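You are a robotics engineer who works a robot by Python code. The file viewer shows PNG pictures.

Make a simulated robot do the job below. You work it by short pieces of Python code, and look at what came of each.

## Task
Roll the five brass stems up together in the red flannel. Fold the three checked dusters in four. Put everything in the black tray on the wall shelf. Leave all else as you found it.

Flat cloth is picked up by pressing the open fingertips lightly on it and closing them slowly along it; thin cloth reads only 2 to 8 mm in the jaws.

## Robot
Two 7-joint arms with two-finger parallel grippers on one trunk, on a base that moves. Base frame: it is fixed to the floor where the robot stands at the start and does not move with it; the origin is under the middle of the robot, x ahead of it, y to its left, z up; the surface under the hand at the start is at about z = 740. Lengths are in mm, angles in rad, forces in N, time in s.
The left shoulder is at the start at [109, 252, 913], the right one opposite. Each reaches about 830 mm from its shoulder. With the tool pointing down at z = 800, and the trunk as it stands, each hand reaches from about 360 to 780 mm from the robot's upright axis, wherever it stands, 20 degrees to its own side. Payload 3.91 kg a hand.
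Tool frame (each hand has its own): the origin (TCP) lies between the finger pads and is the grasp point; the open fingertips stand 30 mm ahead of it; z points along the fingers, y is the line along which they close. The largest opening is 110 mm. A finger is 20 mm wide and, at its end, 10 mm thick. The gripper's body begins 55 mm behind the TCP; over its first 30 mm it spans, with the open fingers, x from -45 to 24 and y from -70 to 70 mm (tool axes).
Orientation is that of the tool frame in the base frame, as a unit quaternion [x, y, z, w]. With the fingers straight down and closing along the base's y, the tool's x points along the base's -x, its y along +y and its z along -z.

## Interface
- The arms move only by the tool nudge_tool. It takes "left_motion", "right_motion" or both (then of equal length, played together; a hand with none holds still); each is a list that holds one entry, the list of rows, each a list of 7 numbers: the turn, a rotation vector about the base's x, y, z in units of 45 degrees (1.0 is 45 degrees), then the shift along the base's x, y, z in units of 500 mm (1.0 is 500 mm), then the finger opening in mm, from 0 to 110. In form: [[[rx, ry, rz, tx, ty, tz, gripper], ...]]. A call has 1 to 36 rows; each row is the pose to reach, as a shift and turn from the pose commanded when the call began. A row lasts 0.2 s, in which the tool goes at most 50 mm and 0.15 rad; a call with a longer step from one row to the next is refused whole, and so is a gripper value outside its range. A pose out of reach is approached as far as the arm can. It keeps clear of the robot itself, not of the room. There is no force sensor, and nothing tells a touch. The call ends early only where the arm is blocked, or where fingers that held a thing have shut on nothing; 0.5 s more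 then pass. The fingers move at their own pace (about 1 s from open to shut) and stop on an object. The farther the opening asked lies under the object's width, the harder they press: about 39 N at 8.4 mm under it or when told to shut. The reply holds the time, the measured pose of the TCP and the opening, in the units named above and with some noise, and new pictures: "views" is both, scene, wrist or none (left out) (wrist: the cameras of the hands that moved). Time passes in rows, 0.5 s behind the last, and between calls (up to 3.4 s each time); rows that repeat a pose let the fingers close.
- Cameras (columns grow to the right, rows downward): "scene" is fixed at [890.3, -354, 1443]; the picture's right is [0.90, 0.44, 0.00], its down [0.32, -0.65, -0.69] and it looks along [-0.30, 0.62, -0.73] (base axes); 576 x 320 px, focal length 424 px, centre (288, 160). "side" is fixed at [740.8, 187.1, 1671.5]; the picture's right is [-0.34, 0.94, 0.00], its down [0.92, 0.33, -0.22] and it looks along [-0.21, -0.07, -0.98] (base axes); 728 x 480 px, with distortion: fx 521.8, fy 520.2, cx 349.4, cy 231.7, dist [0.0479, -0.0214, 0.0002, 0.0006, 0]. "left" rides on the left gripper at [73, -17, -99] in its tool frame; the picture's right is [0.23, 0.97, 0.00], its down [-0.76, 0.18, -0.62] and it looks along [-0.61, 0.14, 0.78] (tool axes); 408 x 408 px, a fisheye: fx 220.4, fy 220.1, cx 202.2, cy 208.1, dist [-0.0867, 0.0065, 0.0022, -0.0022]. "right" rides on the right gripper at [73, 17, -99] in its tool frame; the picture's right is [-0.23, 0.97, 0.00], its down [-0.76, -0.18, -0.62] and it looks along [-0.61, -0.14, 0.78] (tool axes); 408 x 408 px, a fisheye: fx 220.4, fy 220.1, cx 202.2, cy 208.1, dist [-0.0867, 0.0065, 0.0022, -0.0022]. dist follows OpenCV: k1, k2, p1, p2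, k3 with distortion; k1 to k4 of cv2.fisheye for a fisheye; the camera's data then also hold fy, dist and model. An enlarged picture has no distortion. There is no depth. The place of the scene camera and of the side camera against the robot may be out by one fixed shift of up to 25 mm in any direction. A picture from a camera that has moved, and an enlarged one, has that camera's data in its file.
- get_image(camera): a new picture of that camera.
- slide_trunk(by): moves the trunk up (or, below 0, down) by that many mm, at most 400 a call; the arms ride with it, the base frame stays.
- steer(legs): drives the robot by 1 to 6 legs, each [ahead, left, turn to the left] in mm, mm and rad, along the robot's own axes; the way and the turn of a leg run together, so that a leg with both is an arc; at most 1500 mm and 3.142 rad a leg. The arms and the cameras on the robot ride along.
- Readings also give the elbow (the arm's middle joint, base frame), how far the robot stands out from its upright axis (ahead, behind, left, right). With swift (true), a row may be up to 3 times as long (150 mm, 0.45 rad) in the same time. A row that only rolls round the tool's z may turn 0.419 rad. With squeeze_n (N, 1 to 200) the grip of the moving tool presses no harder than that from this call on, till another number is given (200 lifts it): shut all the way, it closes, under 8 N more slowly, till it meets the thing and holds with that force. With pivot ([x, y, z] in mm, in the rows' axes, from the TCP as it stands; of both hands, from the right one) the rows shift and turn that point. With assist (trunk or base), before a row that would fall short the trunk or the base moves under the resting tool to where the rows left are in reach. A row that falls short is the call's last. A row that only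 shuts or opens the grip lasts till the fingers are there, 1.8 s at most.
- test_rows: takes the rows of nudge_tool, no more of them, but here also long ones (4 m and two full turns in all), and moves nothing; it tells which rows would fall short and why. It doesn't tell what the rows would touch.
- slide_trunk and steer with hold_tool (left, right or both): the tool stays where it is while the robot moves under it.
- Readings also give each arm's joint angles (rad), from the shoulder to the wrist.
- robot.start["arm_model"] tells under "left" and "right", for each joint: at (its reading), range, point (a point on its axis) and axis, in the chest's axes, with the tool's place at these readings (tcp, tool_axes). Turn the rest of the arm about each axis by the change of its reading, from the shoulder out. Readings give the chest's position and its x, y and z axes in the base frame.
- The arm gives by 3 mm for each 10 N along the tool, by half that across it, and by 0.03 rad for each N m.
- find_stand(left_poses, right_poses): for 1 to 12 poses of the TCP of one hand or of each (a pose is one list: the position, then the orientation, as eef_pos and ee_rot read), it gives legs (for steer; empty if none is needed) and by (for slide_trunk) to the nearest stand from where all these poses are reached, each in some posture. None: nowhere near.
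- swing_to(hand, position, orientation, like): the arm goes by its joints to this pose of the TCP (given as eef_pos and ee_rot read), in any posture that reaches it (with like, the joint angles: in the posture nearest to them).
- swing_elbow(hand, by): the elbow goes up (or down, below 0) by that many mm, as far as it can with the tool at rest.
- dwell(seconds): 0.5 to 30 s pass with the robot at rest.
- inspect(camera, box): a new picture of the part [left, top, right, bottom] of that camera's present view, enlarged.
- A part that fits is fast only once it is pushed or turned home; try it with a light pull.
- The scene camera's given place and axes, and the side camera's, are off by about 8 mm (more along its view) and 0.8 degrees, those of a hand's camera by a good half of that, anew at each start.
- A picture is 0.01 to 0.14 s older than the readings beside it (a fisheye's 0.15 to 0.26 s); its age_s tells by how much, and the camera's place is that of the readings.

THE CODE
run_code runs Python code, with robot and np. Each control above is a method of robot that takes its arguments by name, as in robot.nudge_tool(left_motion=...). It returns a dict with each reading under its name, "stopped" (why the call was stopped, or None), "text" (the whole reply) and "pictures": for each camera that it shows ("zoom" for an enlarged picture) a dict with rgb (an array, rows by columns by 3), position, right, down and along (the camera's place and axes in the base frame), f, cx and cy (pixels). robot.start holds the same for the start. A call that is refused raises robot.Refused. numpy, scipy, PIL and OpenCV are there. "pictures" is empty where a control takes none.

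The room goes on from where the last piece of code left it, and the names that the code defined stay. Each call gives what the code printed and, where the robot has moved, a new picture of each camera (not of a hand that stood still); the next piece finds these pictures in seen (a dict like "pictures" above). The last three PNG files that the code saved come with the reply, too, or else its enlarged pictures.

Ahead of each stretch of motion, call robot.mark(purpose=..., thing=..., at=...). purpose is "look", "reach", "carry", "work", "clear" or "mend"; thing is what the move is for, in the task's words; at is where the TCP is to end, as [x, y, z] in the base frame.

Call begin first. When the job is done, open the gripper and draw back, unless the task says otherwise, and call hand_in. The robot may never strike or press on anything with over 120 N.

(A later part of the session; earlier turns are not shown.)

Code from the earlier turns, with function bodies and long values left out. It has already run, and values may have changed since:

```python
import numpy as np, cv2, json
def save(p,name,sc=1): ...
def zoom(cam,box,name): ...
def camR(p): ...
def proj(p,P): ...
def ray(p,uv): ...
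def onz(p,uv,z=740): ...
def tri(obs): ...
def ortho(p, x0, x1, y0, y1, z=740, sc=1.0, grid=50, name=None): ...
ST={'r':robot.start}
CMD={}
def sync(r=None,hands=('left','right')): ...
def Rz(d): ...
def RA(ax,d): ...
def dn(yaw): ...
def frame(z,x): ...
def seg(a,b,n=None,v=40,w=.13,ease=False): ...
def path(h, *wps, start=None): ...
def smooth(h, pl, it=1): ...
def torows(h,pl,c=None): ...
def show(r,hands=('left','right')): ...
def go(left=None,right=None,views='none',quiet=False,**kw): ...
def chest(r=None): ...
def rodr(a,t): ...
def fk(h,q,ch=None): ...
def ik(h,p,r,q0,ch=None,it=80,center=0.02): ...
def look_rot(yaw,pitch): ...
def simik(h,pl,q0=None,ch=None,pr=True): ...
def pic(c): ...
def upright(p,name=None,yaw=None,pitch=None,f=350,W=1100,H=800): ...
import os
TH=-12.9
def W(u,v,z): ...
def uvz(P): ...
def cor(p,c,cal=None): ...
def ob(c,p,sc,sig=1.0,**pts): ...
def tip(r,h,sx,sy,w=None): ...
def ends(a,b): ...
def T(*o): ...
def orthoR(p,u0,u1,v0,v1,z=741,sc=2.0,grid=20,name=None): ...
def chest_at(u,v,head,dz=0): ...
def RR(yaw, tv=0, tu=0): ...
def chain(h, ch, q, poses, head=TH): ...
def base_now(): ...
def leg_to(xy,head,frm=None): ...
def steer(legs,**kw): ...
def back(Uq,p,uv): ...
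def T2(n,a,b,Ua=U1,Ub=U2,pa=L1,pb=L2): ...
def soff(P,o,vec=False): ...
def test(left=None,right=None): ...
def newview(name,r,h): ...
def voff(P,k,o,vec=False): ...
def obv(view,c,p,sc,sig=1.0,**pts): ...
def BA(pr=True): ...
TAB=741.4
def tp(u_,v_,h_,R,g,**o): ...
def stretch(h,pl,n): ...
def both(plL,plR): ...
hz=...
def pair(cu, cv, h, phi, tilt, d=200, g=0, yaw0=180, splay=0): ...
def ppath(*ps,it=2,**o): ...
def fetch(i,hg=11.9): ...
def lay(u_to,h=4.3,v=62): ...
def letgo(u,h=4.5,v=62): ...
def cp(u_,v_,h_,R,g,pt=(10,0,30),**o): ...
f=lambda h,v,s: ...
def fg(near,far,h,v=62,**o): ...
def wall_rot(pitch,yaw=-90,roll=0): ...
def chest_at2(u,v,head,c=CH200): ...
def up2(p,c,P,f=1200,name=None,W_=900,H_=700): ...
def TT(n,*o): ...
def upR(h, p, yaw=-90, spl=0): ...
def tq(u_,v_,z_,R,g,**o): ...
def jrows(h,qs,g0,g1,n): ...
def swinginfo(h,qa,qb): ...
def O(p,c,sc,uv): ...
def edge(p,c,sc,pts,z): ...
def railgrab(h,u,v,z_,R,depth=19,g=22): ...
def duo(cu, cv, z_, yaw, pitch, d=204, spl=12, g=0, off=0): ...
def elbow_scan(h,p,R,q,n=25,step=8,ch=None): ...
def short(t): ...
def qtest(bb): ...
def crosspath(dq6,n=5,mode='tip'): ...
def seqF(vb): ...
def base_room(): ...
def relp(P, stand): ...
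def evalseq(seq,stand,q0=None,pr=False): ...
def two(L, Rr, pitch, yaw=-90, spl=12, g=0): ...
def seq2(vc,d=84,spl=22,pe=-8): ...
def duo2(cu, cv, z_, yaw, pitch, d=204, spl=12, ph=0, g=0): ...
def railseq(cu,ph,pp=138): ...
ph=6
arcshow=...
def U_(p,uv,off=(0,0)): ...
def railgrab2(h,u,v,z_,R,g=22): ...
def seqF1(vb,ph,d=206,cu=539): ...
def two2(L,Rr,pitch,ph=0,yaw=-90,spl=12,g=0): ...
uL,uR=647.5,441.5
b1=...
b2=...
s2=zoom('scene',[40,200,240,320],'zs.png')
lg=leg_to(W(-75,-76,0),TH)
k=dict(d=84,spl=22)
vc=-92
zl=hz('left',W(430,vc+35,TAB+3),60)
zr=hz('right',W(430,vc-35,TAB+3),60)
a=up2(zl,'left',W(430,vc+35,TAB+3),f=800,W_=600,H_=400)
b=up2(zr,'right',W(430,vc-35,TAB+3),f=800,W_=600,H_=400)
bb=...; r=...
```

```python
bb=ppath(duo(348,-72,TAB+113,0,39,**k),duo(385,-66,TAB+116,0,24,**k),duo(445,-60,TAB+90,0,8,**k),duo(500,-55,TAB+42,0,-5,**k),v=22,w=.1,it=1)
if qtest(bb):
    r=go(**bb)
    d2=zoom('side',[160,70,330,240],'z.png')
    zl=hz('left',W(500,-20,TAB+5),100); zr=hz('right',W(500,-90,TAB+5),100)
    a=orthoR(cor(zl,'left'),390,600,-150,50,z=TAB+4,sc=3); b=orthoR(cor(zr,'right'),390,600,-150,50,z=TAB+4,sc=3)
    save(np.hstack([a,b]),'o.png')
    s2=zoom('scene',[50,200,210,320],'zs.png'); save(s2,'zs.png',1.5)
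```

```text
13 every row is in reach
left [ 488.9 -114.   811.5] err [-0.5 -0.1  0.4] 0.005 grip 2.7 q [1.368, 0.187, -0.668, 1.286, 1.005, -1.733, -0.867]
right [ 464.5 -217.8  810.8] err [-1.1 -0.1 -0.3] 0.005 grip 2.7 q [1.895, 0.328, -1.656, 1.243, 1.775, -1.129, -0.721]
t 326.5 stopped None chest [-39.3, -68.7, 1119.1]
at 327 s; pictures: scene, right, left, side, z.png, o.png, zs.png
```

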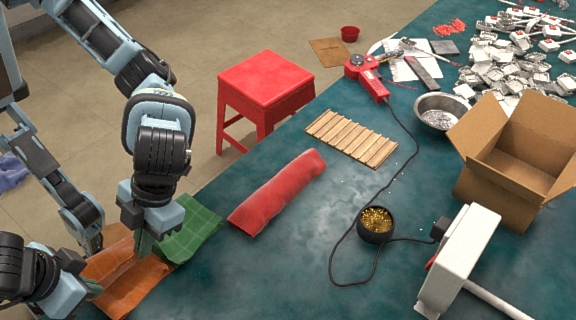

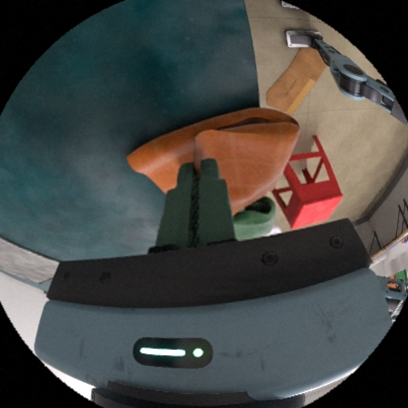

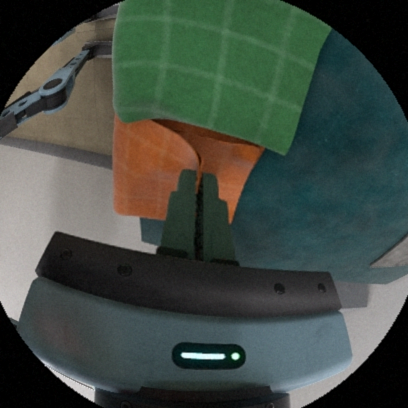

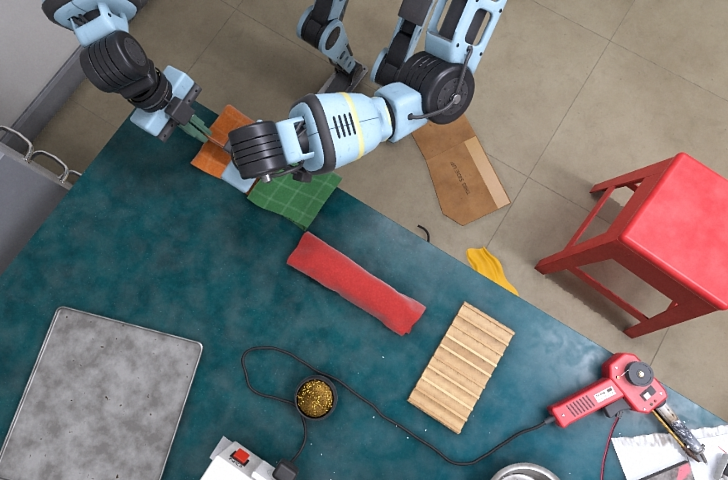

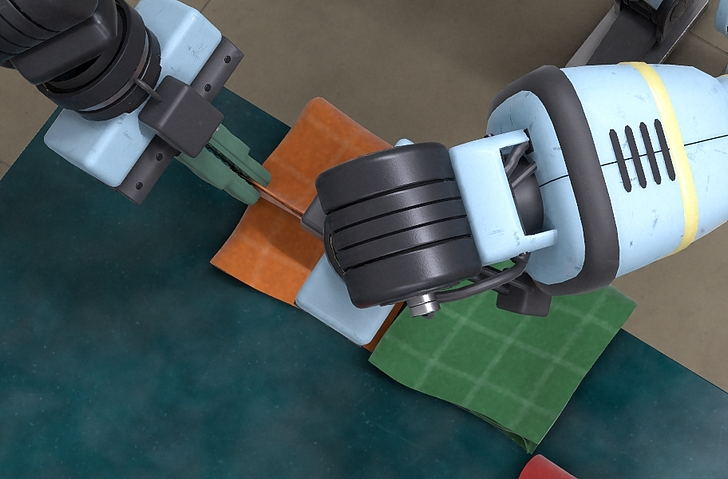

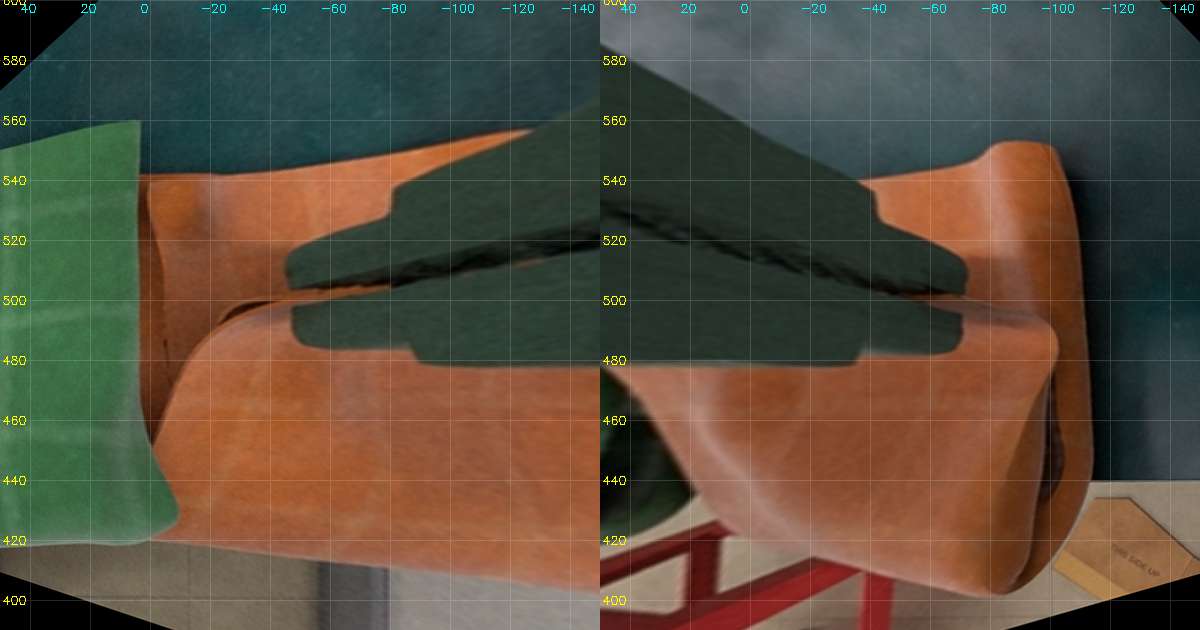

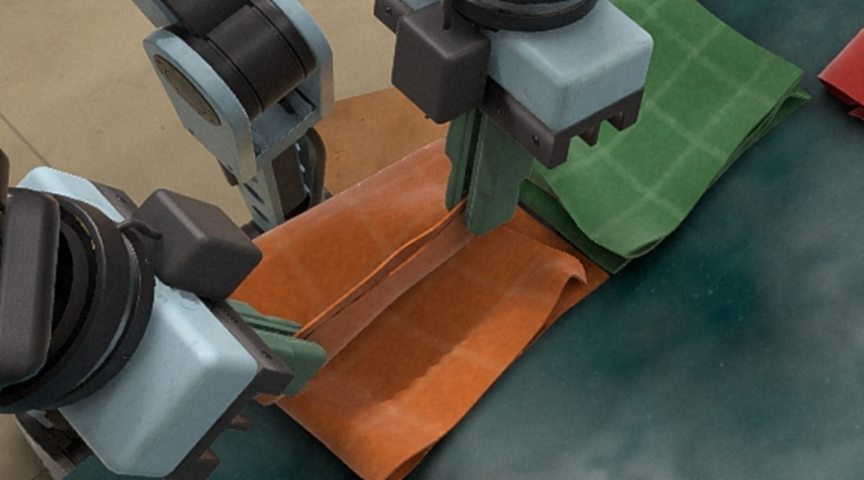

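```python
vc=-53
b1=ppath((duo(518,vc,TAB+28,4,-7,**k),dict(n=1)),(duo(527,vc,TAB+19,5,-9,**k),dict(n=2)),(duo(528,vc,TAB+19,5,-9,g=26,**k),dict(n=2)),(duo(529,vc,TAB+20,5,-9,g=26,**k),dict(n=1)),it=0)
if qtest(b1):
    r=go(**b1)
    b2=ppath((duo(542,vc-1,TAB+26,5,-7,g=26,**k),dict(n=2)),(duo(545,vc-4,TAB+62,3,2,g=26,d=104,spl=20),dict(n=2)),(duo(520,vc-10,TAB+150,0,24,g=24,d=200,spl=13),dict(n=3)),it=1)
    robot.mark(purpose='clear',thing='orange checked duster',at=b2['left'][-1][0].tolist())
    if qtest(b2): r=go(**b2)
    zl=hz('left',W(480,-50,TAB+5),80); zr=hz('right',W(480,-50,TAB+5),80)
    a=orthoR(cor(zl,'left'),390,600,-150,50,z=TAB+8,sc=3); b=orthoR(cor(zr,'right'),390,600,-150,50,z=TAB+8,sc=3)
    save(np.hstack([a,b]),'o.png')
    s2=zoom('scene',[50,180,240,320],'zs.png'); save(s2,'zs.png',1.5)
```

```text
6 every row is in reach
left [ 514.7 -117.1  789.1] err [-0.7  0.5  0.2] 0.003 grip 25.5 q [1.421, 0.131, -0.658, 1.054, 0.998, -1.676, -0.902]
right [ 499.6 -223.6  789.1] err [-1.2 -0.5  0.2] 0.006 grip 25.8 q [1.841, 0.134, -1.602, 0.798, 1.868, -1.292, -1.044]
t 328.5 stopped None chest [-39.2, -68.7, 1119.1]
7 every row is in reach
left [504.4 -70.6 917.3] err [-0.7  0.2 -0.8] 0.005 grip 25.5 q [1.398, 0.377, -0.702, 1.785, 0.771, -1.726, -0.763]
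right [ 456.4 -278.8  918.2] err [-1.   0.1  0.1] 0.004 grip 25.8 q [2.182, 0.578, -1.777, 1.773, 1.297, -1.047, -0.318]
t 330.6 stopped None chest [-39.3, -68.6, 1119.9]
at 331 s; pictures: scene, right, left, side, o.png, zs.png
```

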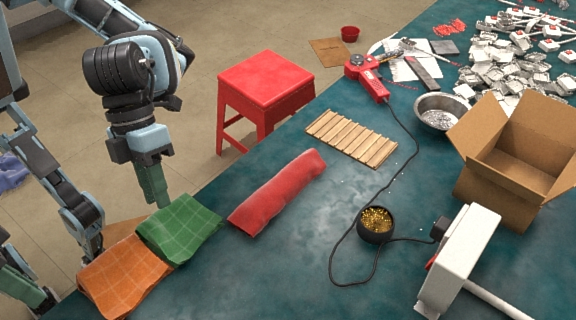

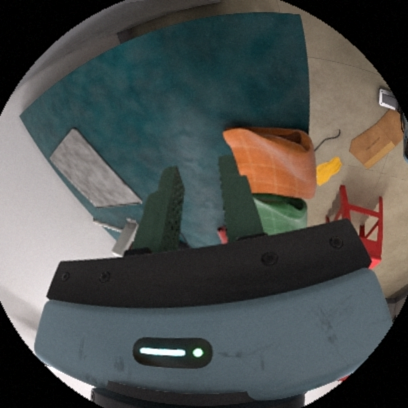

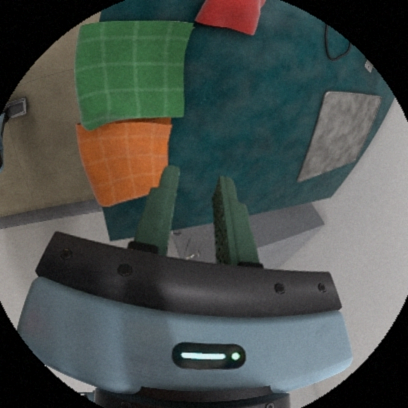

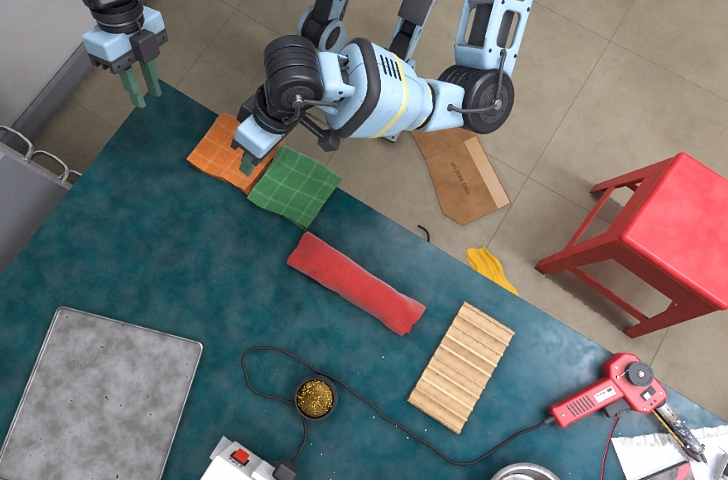

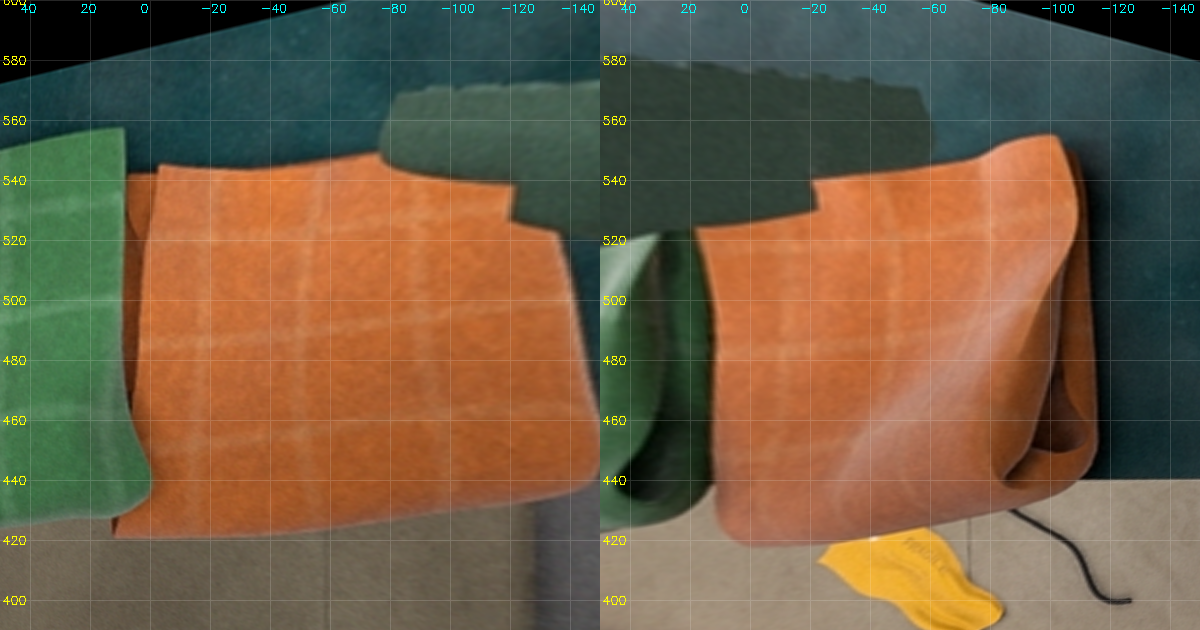

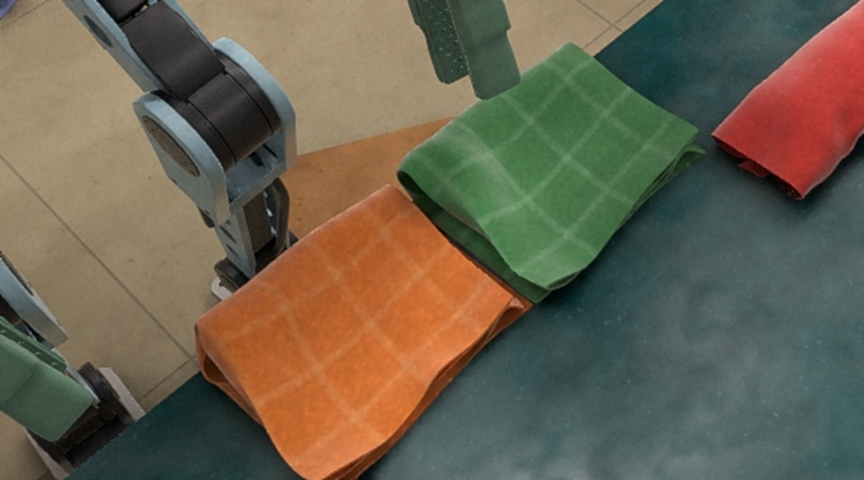

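```python
def railseq2(cu,ph,pp=138):
    return [duo2(cu,-770,1140,-90,90,ph=ph),duo2(cu,-805,1180,-90,118,ph=ph),duo2(cu,-835,1212,-90,pp,ph=ph),duo2(cu,-865,1265,-90,pp,ph=ph),duo2(cu,-835,1238,-90,pp,ph=ph),duo2(cu,-780,1215,-90,122,ph=ph),duo2(cu,-735,1205,-90,102,ph=ph),duo2(cu,-715,1200,-90,88,ph=ph)]
import io,contextlib
for stand in [(260,-370,-65),(290,-400,-65),(280,-390,-55),(320,-440,-60),(300,-420,-50),(340,-460,-65)]:
  for ph_ in (10,18):
    S=railseq2(758,ph_)
    r_=evalseq(S,stand)
    D=Rz(-stand[2]).apply([440-stand[0],-267-stand[1],0])[:2].round()
    bb=ppath(*[relp(P,stand) for P in S],v=45,w=.14)
    print(stand,ph_,D,'L',r_['left'][:,0].round().astype(int).tolist(),'R',r_['right'][:,0].round().astype(int).tolist(),end=' '); qtest(bb)
```

```text
(260, -370, -65) 10 [-17. 207.] L [0, 0, 0, 0, 0, 0, 0, 0] R [0, 0, 0, 0, 0, 0, 36, 54] 26 right hand would fall short: row 9..26 (row 9: the arm would meet the robot's body
(260, -370, -65) 18 [-17. 207.] L [0, 0, 0, 0, 0, 0, 0, 0] R [0, 0, 0, 0, 0, 0, 0, 0] 26 right hand would fall short: row 23..26 (row 23: the arm would meet the robot's body
(290, -400, -65) 10 [-57. 192.] L [0, 0, 0, 0, 0, 0, 0, 0] R [0, 0, 0, 0, 0, 0, 31, 37] 26 right hand would fall short: row 9..26 (row 9: the arm would meet the robot's body
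(290, -400, -65) 18 [-57. 192.] L [0, 0, 0, 0, 0, 0, 0, 0] R [0, 0, 0, 0, 0, 0, 0, 0] 26 right hand would fall short: row 23..26 (row 23: the arm would meet the robot's body
(280, -390, -55) 10 [ -9. 202.] L [0, 0, 33, 32, 0, 0, 0, 0] R [0, 0, 41, 0, 0, 0, 0, 47] 26 right hand would fall short: row 9..26 (row 9: the arm would meet the robot's body
(280, -390, -55) 18 [ -9. 202.] L [0, 0, 0, 0, 0, 0, 0, 0] R [0, 0, 0, 0, 0, 0, 0, 33] 26 right hand would fall short: row 24..26 (row 24: the arm would meet the robot's body
(320, -440, -60) 10 [-90. 190.] L [0, 0, 0, 0, 0, 0, 0, 0] R [0, 34, 75, 0, 0, 0, 43, 99] 26 right hand would fall short: row 8..26 (row 8: the arm would meet the robot's body
(320, -440, -60) 18 [-90. 190.] L [0, 0, 0, 0, 0, 0, 0, 0] R [0, 45, 0, 0, 0, 0, 29, 68] 26 right hand would fall short: row 9..26 (row 9: the arm would meet the robot's body
(300, -420, -50) 10 [-27. 206.] L [0, 0, 28, 31, 0, 0, 0, 0] R [0, 61, 85, 0, 70, 73, 59, 43] 26 right hand would fall short: row 10..26 (row 10: the arm would meet the robot's body
(300, -420, -50) 18 [-27. 206.] L [0, 0, 0, 0, 0, 0, 0, 0] R [0, 59, 51, 0, 0, 0, 0, 41] 26 right hand would fall short: row 14..26 (row 14: the arm would meet the robot's body
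(340, -460, -65) 10 [-133.  172.] L [0, 0, 0, 0, 0, 0, 0, 0] R [34, 39, 49, 0, 0, 0, 66, 125] 26 right hand would fall short: row 8..26 (row 8: the arm would meet the robot's body
(340, -460, -65) 18 [-133.  172.] L [0, 0, 0, 0, 0, 0, 0, 0] R [0, 53, 50, 0, 0, 0, 40, 92] 26 right hand would fall short: row 8..26 (row 8: the arm would meet the robot's body
at 331 s; pictures: scene, side
```

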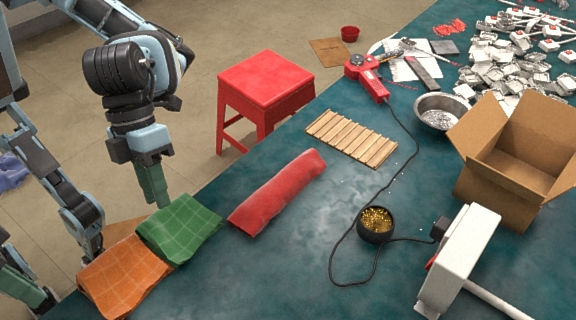

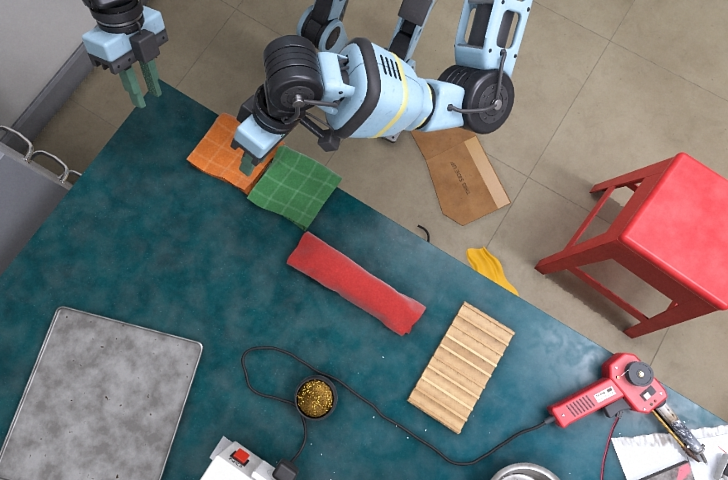

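```python
def railseq3(cu,ph,pp=138):
    return [duo2(cu-30,-770,1140,-80,90,ph=ph),duo2(cu-10,-805,1180,-87,118,ph=ph),duo2(cu,-835,1212,-90,pp,ph=ph),duo2(cu,-865,1265,-90,pp,ph=ph),duo2(cu,-835,1238,-90,pp,ph=ph),duo2(cu,-780,1215,-87,122,ph=ph),duo2(cu-5,-735,1205,-80,102,ph=ph),duo2(cu-10,-710,1200,-74,85,ph=ph)]
for stand in [(255,-355,-62),(265,-360,-66),(250,-345,-68),(270,-375,-60)]:
  for ph_ in (13,16,19):
    S=railseq3(758,ph_)
    r_=evalseq(S,stand)
    D=Rz(-stand[2]).apply([440-stand[0],-267-stand[1],0])[:2].round()
    bb=ppath(*[relp(P,stand) for P in S],v=45,w=.14)
    print(stand,ph_,D,'L',r_['left'][:,0].round().astype(int).tolist(),r_['left'][1:,1].min().round(2),'R',r_['right'][:,0].round().astype(int).tolist(),r_['right'][1:,1].min().round(2),end=' '); qtest(bb)
print('F1')
for stand in [(85,50,-30),(60,50,-30),(50,70,-35)]:
    r_=evalseq(seqF1(-125,16),stand); print(stand,r_['left'][:,0].round(),r_['right'][:,0].round(),r_['right'][:,1].round(2),end=' ')
    qtest(ppath(*[relp(P,stand) for P in seqF1(-125,16)],v=45,w=.14))
```

```text
(255, -355, -62) 13 [  9. 205.] L [0, 0, 0, 0, 0, 0, 0, 0] 0.3 R [0, 0, 0, 0, 0, 0, 0, 0] 0.15 28 every row is in reach
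(255, -355, -62) 16 [  9. 205.] L [0, 0, 0, 0, 0, 0, 0, 0] 0.28 R [0, 0, 0, 0, 0, 0, 0, 0] 0.19 28 every row is in reach
(255, -355, -62) 19 [  9. 205.] L [0, 0, 0, 0, 0, 0, 0, 0] 0.26 R [0, 0, 0, 0, 0, 0, 0, 0] 0.23 28 every row is in reach
(265, -360, -66) 13 [-14. 198.] L [0, 0, 0, 0, 0, 0, 0, 0] 0.22 R [0, 0, 0, 0, 0, 0, 0, 0] 0.1 28 every row is in reach
(265, -360, -66) 16 [-14. 198.] L [0, 0, 0, 0, 0, 0, 0, 0] 0.2 R [0, 0, 0, 0, 0, 0, 0, 0] 0.14 28 every row is in reach
(265, -360, -66) 19 [-14. 198.] L [0, 0, 0, 0, 0, 0, 0, 0] 0.17 R [0, 0, 0, 0, 0, 0, 0, 0] 0.18 28 every row is in reach
(250, -345, -68) 13 [ -1. 205.] L [0, 0, 0, 0, 0, 0, 0, 0] 0.27 R [0, 0, 0, 0, 0, 0, 0, 0] 0.08 28 right hand would fall short: row 24..28 (row 24: the arm would meet the robot's body
(250, -345, -68) 16 [ -1. 205.] L [0, 0, 0, 0, 0, 0, 0, 0] 0.25 R [0, 0, 0, 0, 0, 0, 0, 0] 0.11 28 every row is in reach
(250, -345, -68) 19 [ -1. 205.] L [0, 0, 0, 0, 0, 0, 0, 0] 0.22 R [0, 0, 0, 0, 0, 0, 0, 0] 0.15 28 every row is in reach
(270, -375, -60) 13 [ -9. 201.] L [0, 0, 0, 0, 0, 0, 0, 0] 0.24 R [0, 0, 0, 0, 0, 0, 0, 0] 0.14 28 every row is in reach
(270, -375, -60) 16 [ -9. 201.] L [0, 0, 0, 0, 0, 0, 0, 0] 0.22 R [0, 0, 0, 0, 0, 0, 0, 0] 0.19 28 every row is in reach
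(270, -375, -60) 19 [ -9. 201.] L [0, 0, 0, 0, 0, 0, 0, 0] 0.2 R [0, 0, 0, 0, 0, 0, 0, 0] 0.23 28 every row is in reach
F1
(85, 50, -30) [0. 0. 0. 0. 0.] [0. 0. 0. 0. 0.] [0.17 0.29 0.22 0.28 0.2 ] 19 every row is in reach
(60, 50, -30) [0. 0. 0. 0. 0.] [0. 0. 0. 0. 0.] [0.19 0.33 0.31 0.32 0.23] 19 every row is in reach
(50, 70, -35) [0. 0. 0. 0. 0.] [0. 0. 0. 0. 0.] [0.23 0.37 0.41 0.37 0.28] 19 every row is in reach
at 331 s; pictures: scene, side
```

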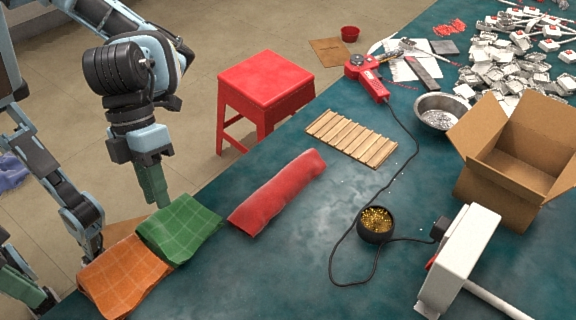

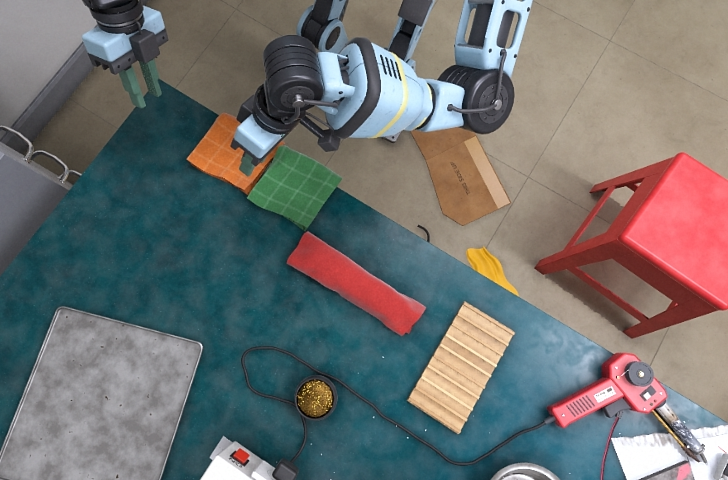

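```python
stand=(248,-352,-62); ph=14
bb=ppath(relp(duo2(715,-760,1120,-78,80,ph=ph,g=24),stand),relp(duo2(748,-795,1172,-87,118,ph=ph,g=22),stand),v=42,w=.13,it=2)
robot.mark(purpose='reach',thing='yellow checked duster',at=W(758,-850,1240).tolist())
if qtest(bb):
    r=go(**bb); print(uvz(r['left_elbow']).round(),uvz(r['right_elbow']).round())
    lg=leg_to(W(stand[0],stand[1],0),TH+stand[2]); print(lg); arcshow(lg)
```

```text
14 every row is in reach
left [ 613.5  126.  1158.3] err [0.  0.6 0.4] 0.004 grip 22.5 q [1.122, 0.803, -0.291, 1.784, 0.752, -0.024, -1.314]
right [ 481.7  -46.9 1159.9] err [-1.  -0.2  0.6] 0.006 grip 22.8 q [1.861, -0.122, -1.452, 1.59, -0.66, -1.553, -0.38]
t 335.1 stopped None chest [-39.2, -68.7, 1118.1]
[153. 411. 931.] [ 315. -256. 1041.]
[439.78379989898764, -73.2787741329123, -1.0812516097437532]
[-75. -76.] 0 [[570.0, 260.0], [480.0, 62.0], [153.0, 411.0], [315.0, -256.0]]
[  11. -101.] -12 [[713.0, 90.0], [582.0, -85.0], [338.0, 327.0], [353.0, -360.0]]
[  89. -142.] -25 [[816.0, -107.0], [651.0, -249.0], [501.0, 204.0], [368.0, -469.0]]
[ 157. -200.] -37 [[874.0, -322.0], [683.0, -425.0], [633.0, 50.0], [359.0, -579.0]]
[ 211. -271.] -50 [[885.0, -544.0], [676.0, -604.0], [730.0, -129.0], [327.0, -684.0]]
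[ 248. -352.] -62 [[848.0, -763.0], [631.0, -777.0], [785.0, -324.0], [273.0, -781.0]]
at 335 s; pictures: scene, right, left, side
```

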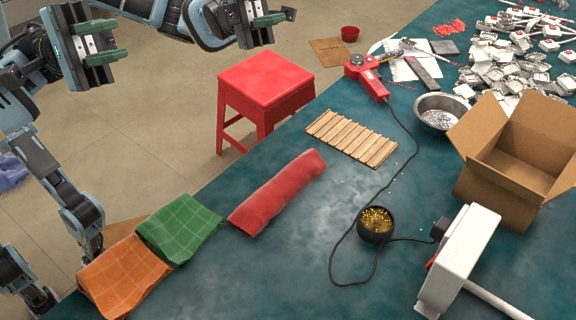

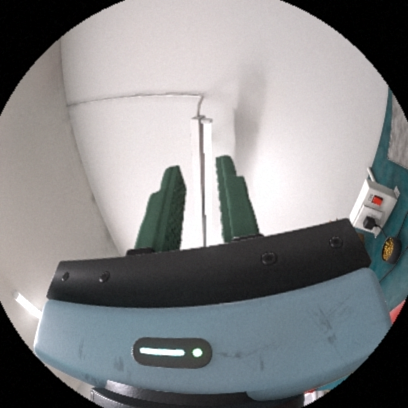

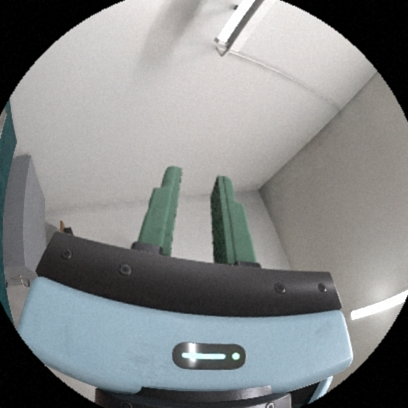

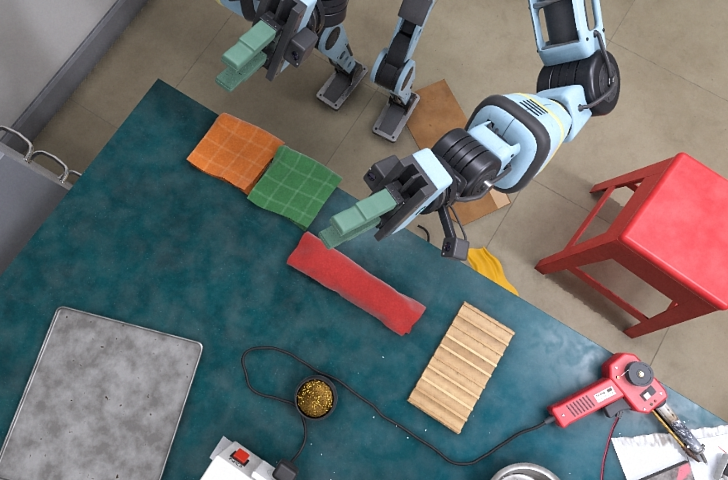

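```python
r=robot.swing_elbow(hand='left',by=150); ST['r']=r; print(r['stopped'],uvz(r['left_elbow']).round(),r['left_joint angles'])
if r['left_elbow'][2]>1000:
    arcshow(lg)
    r=steer([lg])
    print(uvz(r['left_elbow']).round(),uvz(r['right_elbow']).round())
    L1a=hz('left',W(880,-860,1265),45); L1b=hz('left',W(636,-860,1260),35)
    R1a=hz('right',W(880,-860,1260),35); R1b=hz('right',W(636,-860,1265),50)
    ua=up2(L1a,'left',W(880,-860,1265),f=1100,W_=500,H_=400); ub=up2(L1b,'left',W(636,-860,1260),f=1600,W_=500,H_=400)
    uc=up2(R1a,'right',W(880,-860,1260),f=1600,W_=500,H_=400); ud=up2(R1b,'right',W(636,-860,1265),f=1100,W_=500,H_=400)
    save(np.vstack([np.hstack([ua['rgb'],ub['rgb']]),np.hstack([uc['rgb'],ud['rgb']])]),'h.png')
```

```text
None [148. 428. 954.] [1.168, 0.89, -0.414, 1.784, 1.801, 0.087, -2.288]
at 338 s; pictures: scene, side
```

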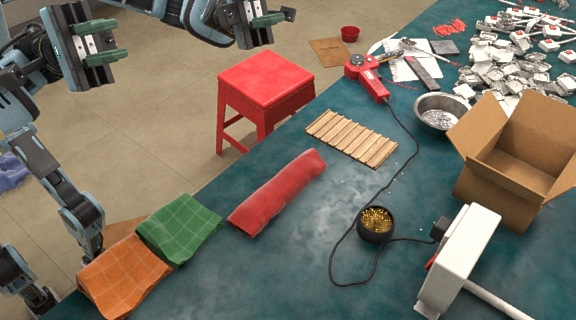

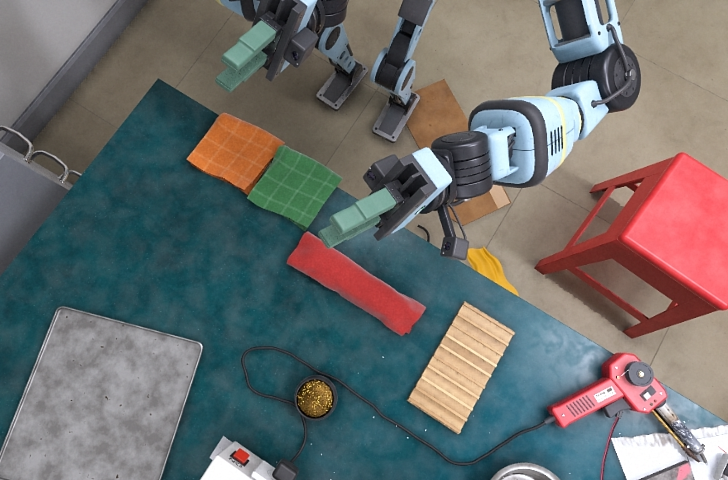

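```python
S=railseq3(758,ph)[2:]
bb=ppath(*[relp(P,stand) for P in S],*[relp(P,(70,50,-30)) for P in seqF1(-125,ph)],v=45,w=.14)
ok=qtest(bb)
ch=chest(); q=np.array(ST['r']['left_joint angles'])
Q,w=simik('left',bb['left']); print(Q[::3].round(2)); print([round(fk('left',q_,ch)[2][3][2]) for q_ in Q[::3]])
if ok:
    r=steer([lg])
    print(uvz(r['left_elbow']).round(),uvz(r['right_elbow']).round())
    L1a=hz('left',W(880,-860,1265),45); L1b=hz('left',W(636,-860,1260),35)
    R1a=hz('right',W(880,-860,1260),35); R1b=hz('right',W(636,-860,1265),50)
    ua=up2(L1a,'left',W(880,-860,1265),f=1100,W_=500,H_=400); ub=up2(L1b,'left',W(636,-860,1260),f=1600,W_=500,H_=400)
    uc=up2(R1a,'right',W(880,-860,1260),f=1600,W_=500,H_=400); ud=up2(R1b,'right',W(636,-860,1265),f=1100,W_=500,H_=400)
    save(np.vstack([np.hstack([ua['rgb'],ub['rgb']]),np.hstack([uc['rgb'],ud['rgb']])]),'h.png')
```

```text
37 left hand would fall short: row 3..5 (row 3: joint 7 at its end (1 is at the shoulder)
worst 80.1 qend [ 1.63  0.7  -1.25  1.69  1.26 -1.14 -1.69] elbow [318. 307. 999.]
[[ 1.13  0.37  0.05  1.67  1.71 -0.36 -2.62]
 [ 1.3   0.06  0.23  1.42  1.79 -0.58 -3.  ]
 [ 1.29  0.12  0.27  1.54  1.7  -0.58 -2.82]
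 [ 1.11  0.45  0.16  1.9   1.09 -0.59 -1.92]
 [ 1.12  0.61  0.21  2.13  0.82 -1.05 -1.5 ]
 [ 1.22  0.78  0.08  2.18  0.89 -1.33 -1.34]
 [ 1.39  0.85 -0.22  2.11  1.1  -1.42 -1.41]
 [ 1.62  0.78 -0.57  1.95  1.26 -1.53 -1.51]
 [ 1.82  0.62 -0.89  1.71  1.41 -1.62 -1.65]
 [ 1.86  0.47 -1.14  1.53  1.34 -1.5  -1.64]
 [ 1.81  0.28 -1.28  1.25  1.27 -1.34 -1.7 ]
 [ 1.63  0.52 -1.29  1.5   1.21 -1.13 -1.7 ]
 [ 1.63  0.7  -1.25  1.69  1.26 -1.14 -1.69]]
[875, 897, 895, 881, 905, 951, 989, 1023, 1054, 1054, 1032, 987, 999]
at 338 s; pictures: scene, side
```

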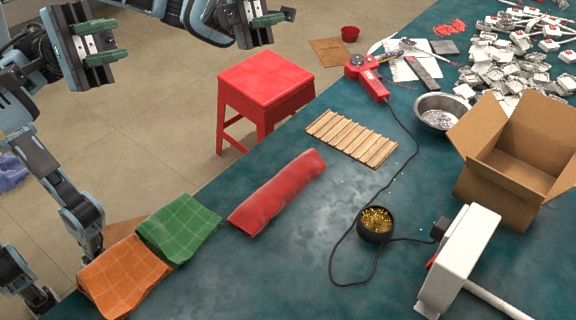

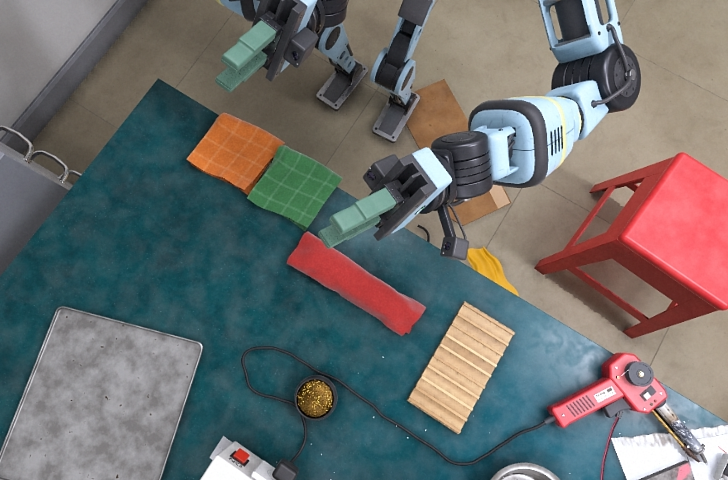

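```python
q,ep,er,pts=ik('left',CMD['left'][0],CMD['left'][1],[1.65,1.1,-1.15,1.8,-1.3,-0.5,1.0],chest(),center=0.0)
print(q.round(2),ep,er,uvz(pts[3]).round())
Q,w=simik('left',bb['left'],q0=q); print(Q[::4].round(2))
try:
    r=robot.swing_to(hand='left',position=CMD['left'][0].tolist(),orientation=CMD['left'][1].as_quat().tolist(),like=q.tolist()); ST['r']=r; sync(r,['left'])
    print(r['stopped'],r['left_joint angles'],uvz(r['left_elbow']).round(),r['time_s'])
except robot.Refused as e: print('refused',e)
bb=ppath(*[relp(P,stand) for P in S],*[relp(P,(70,50,-30)) for P in seqF1(-125,ph)],v=45,w=.14)
ok=qtest(bb)
```

```text
[ 1.64  1.15 -1.14  1.78 -1.35 -0.46  1.15] 7.095190252711429e-07 3.8204180259038595e-09 [ 144.  470. 1053.]
worst 0.0 qend [ 1.73  0.72 -1.39  1.69  1.32 -1.05 -1.67] elbow [ 325.  311. 1022.]
[[ 1.63  1.05 -1.11  1.67 -1.55 -0.54  1.32]
 [ 1.78  0.82 -1.16  1.35 -1.79 -0.7   1.57]
 [ 1.67  1.17 -1.09  1.78 -1.37 -0.45  1.2 ]
 [ 2.15  1.47 -1.42  2.13  0.27 -0.42 -0.2 ]
 [ 2.2   1.4  -1.31  2.16  1.09 -0.74 -0.94]
 [ 2.14  1.11 -1.28  2.01  1.44 -1.03 -1.35]
 [ 2.11  0.74 -1.33  1.71  1.63 -1.34 -1.64]
 [ 2.    0.43 -1.44  1.43  1.47 -1.29 -1.63]
 [ 1.8   0.45 -1.46  1.41  1.33 -1.1  -1.66]
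 [ 1.73  0.72 -1.39  1.69  1.32 -1.05 -1.67]]
None [1.649, 1.15, -1.143, 1.784, -1.339, -0.454, 1.141] [ 144.  470. 1054.] 343.3
37 every row is in reach
at 343 s; pictures: scene, side
```

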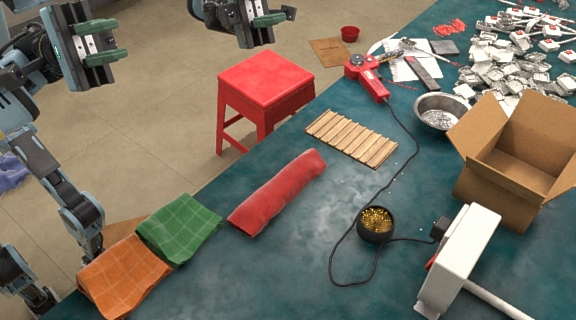

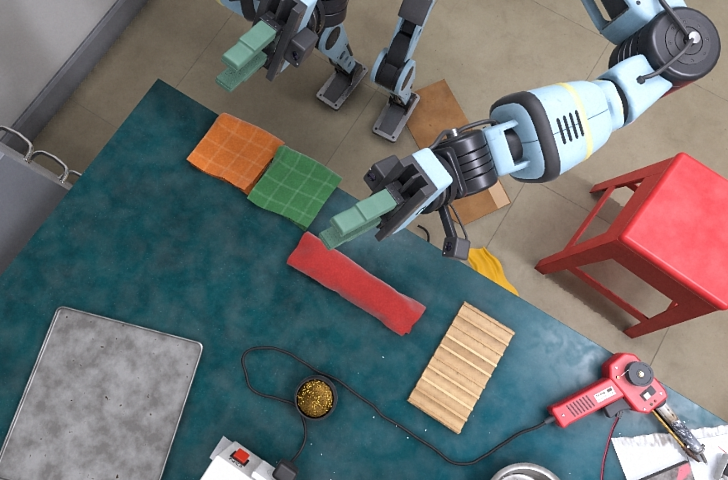

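```python
lg=leg_to(W(stand[0],stand[1],0),TH+stand[2])
r=steer([lg])
print(uvz(r['left_elbow']).round(),uvz(r['right_elbow']).round())
L1a=hz('left',W(880,-860,1265),45); L1b=hz('left',W(636,-860,1260),35)
R1a=hz('right',W(880,-860,1260),35); R1b=hz('right',W(636,-860,1265),50)
ua=up2(L1a,'left',W(880,-860,1265),f=1100,W_=500,H_=400); ub=up2(L1b,'left',W(636,-860,1260),f=1600,W_=500,H_=400)
uc=up2(R1a,'right',W(880,-860,1260),f=1600,W_=500,H_=400); ud=up2(R1b,'right',W(636,-860,1265),f=1100,W_=500,H_=400)
save(np.vstack([np.hstack([ua['rgb'],ub['rgb']]),np.hstack([uc['rgb'],ud['rgb']])]),'h.png')
```

```text
base [ 209.9 -263.     0. ] room head -48.7 stopped stopped in leg 1: the robot was blocked (the scanner: something stands in the base's way); the commanded pose is now the measured one [680.0, 300.0, 620.0, 310.0]
left [ 886.  -531.1 1157.9] 22.5
right [ 677.5 -592.8 1159.6] 22.8
[ 763.  -71. 1054.] [ 329. -676. 1041.]
at 350 s; pictures: scene, right, left, side, h.png
```

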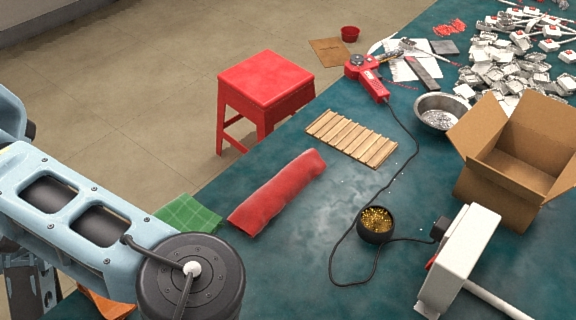

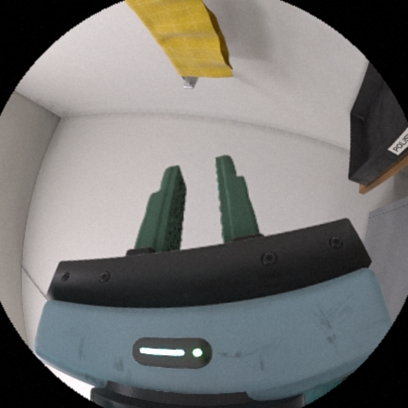

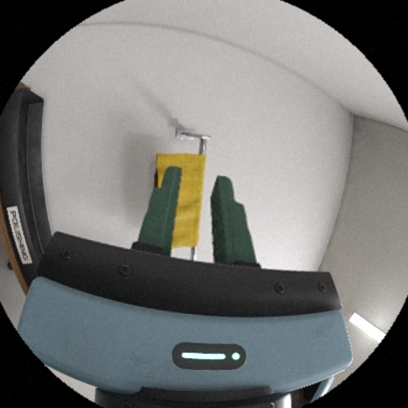

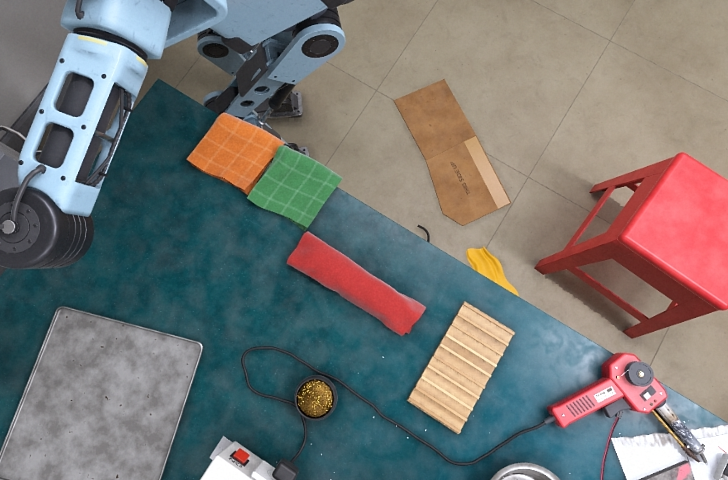

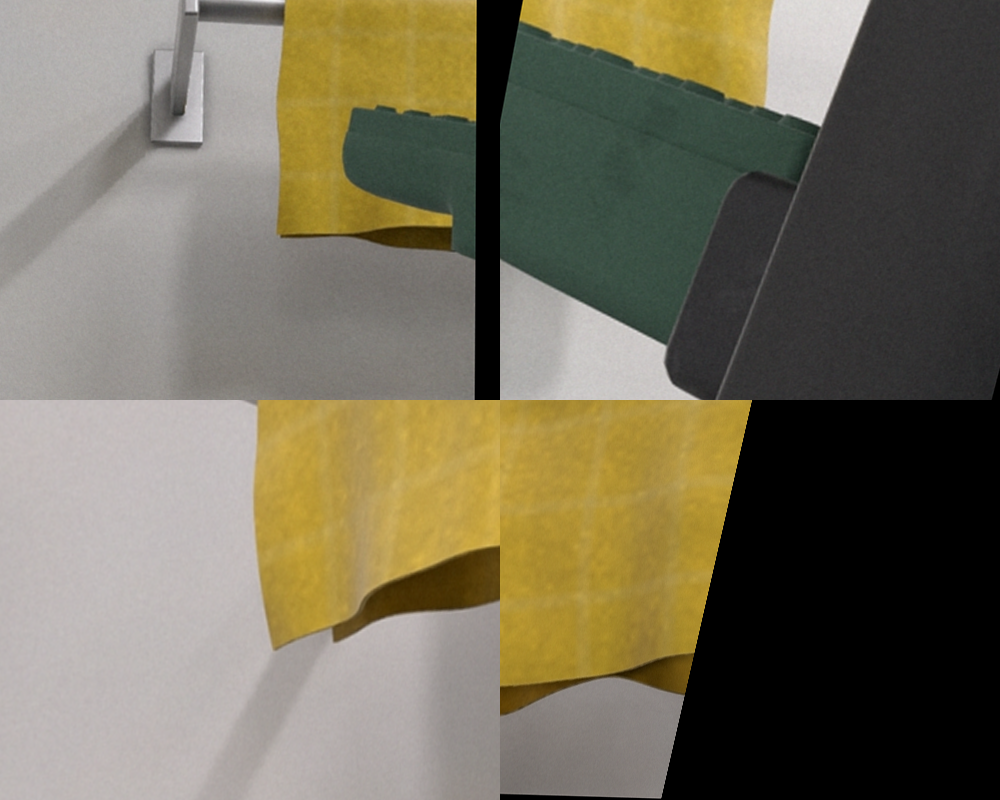

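```python
mid=(205,-320,-62)
l1=leg_to(W(mid[0],mid[1],0),TH+mid[2]); l2=leg_to(W(243,-355,0),TH-62,frm=(W(mid[0],mid[1],0)[:2],np.radians(TH+mid[2])))
print(l1,l2)
r=steer([l1,l2])
print(uvz(r['left_elbow']).round(),uvz(r['right_elbow']).round())
u0a=ua; u0c=uc
L1a=hz('left',W(880,-860,1265),45); L1b=hz('left',W(636,-860,1260),35)
R1a=hz('right',W(880,-860,1260),35); R1b=hz('right',W(636,-860,1265),50)
ua=up2(L1a,'left',W(880,-860,1265),f=1100,W_=500,H_=400); ub=up2(L1b,'left',W(636,-860,1260),f=1600,W_=500,H_=400)
uc=up2(R1a,'right',W(880,-860,1260),f=1600,W_=500,H_=400); ud=up2(R1b,'right',W(636,-860,1265),f=1100,W_=500,H_=400)
save(np.vstack([np.hstack([ua['rgb'],ub['rgb']]),np.hstack([uc['rgb'],ud['rgb']])]),'h.png')
```

```text
[44.2178336874483, -36.54357167159466, -0.23225160974375303] [48.74308513592628, 17.120503831133064, 0.0]
base [ 225.7 -343.4    0. ] room head -61.9 stopped stopped in leg 2: the robot was blocked (the scanner: something stands in the base's way); the commanded pose is now the measured one [680.0, 300.0, 620.0, 310.0]
left [ 824.6 -755.4 1158. ] 22.5
right [ 607.5 -767.6 1159.7] 22.8
[ 811. -279. 1054.] [ 249. -770. 1041.]
at 354 s; pictures: scene, right, left, side, h.png
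```

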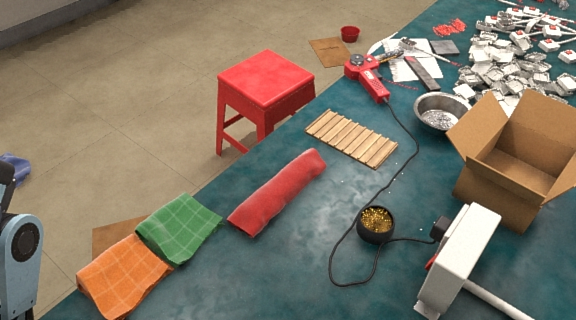

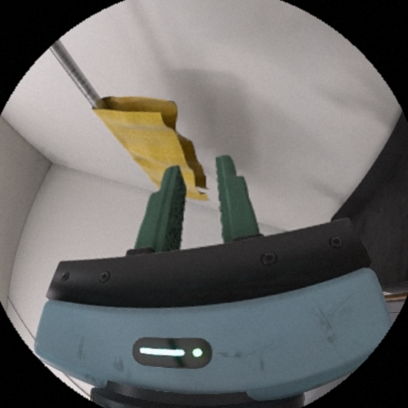

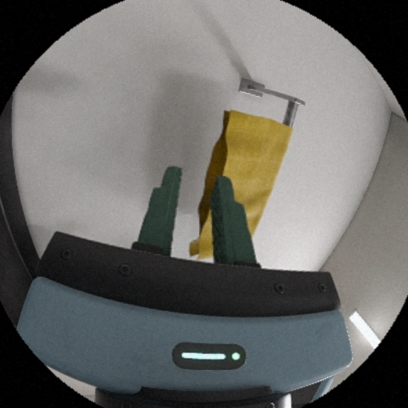

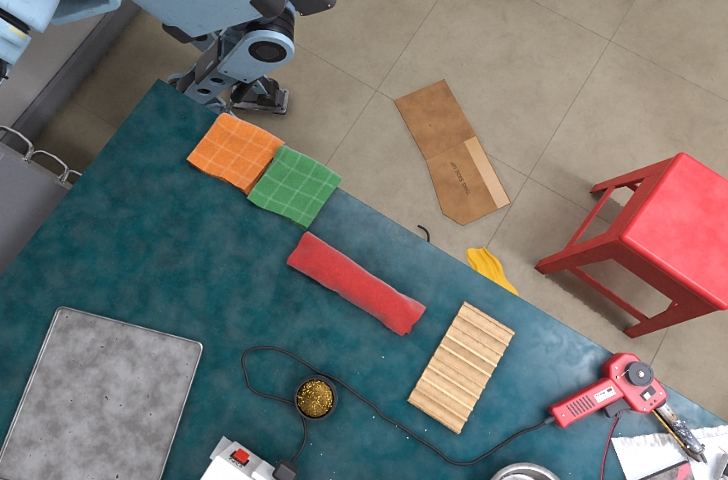

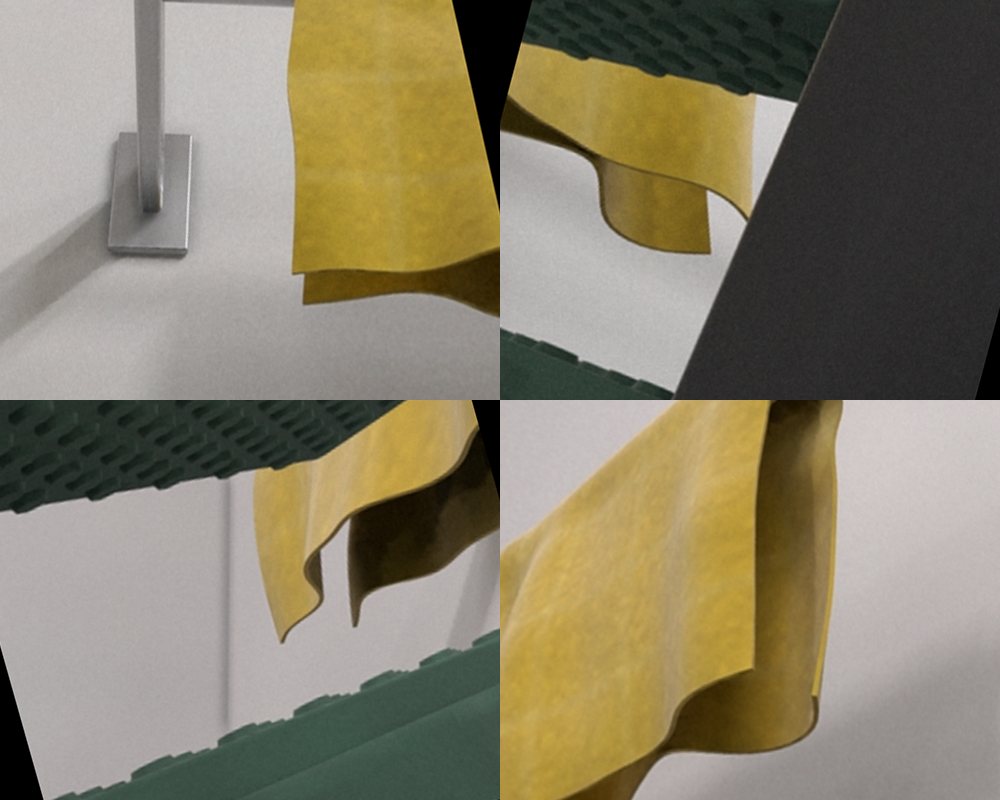

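```python
yFL=TT('front left',U_(ua,(293,273)),U_(uc,(283,642),(0,400)))
yRL=TT('rear left',U_(ua,(303,304)),U_(uc,(355,627),(0,400)))
TT('front left, with the earlier views',U_(ua,(293,273)),U_(u0a,(277,234)),U_(u0c,(274,650),(0,400)))
yRR=TT('rear right',U_(ub,(711,254),(500,0)),U_(ud,(814,696),(500,400)))
print('front right at z',uvz(onz(ud,np.array([753-500,668-400.]),1245)).round(1))
S=railseq3(752,ph)[2:]
r_=evalseq(S,base_room()); print(r_['left'].round(2).T,r_['right'].round(2).T)
qtest(ppath(*S,v=45,w=.14))
```

```text
front left [ 870.2 -865.  1246.8] [1.3, 1.3]
rear left [ 865.9 -883.4 1251.6] [1.4, 1.4]
front left, with the earlier views [ 870.  -859.8 1246.1] [1.5, 4.1, 2.8]
rear right [ 633.8 -874.6 1248.8] [3.0, 3.0]
front right at z [ 633.4 -858.4 1245. ]
[[0.02 0.02 0.02 0.01 0.01 0.01]
 [0.95 0.98 1.02 0.82 0.5  0.39]
 [0.58 0.69 0.73 0.43 0.32 0.42]] [[0.02 0.02 0.02 0.03 0.04 0.05]
 [0.27 0.29 0.27 0.18 0.12 0.09]
 [1.32 1.21 1.28 1.34 1.46 1.58]]
15 every row is in reach
at 354 s; pictures: scene, side
```

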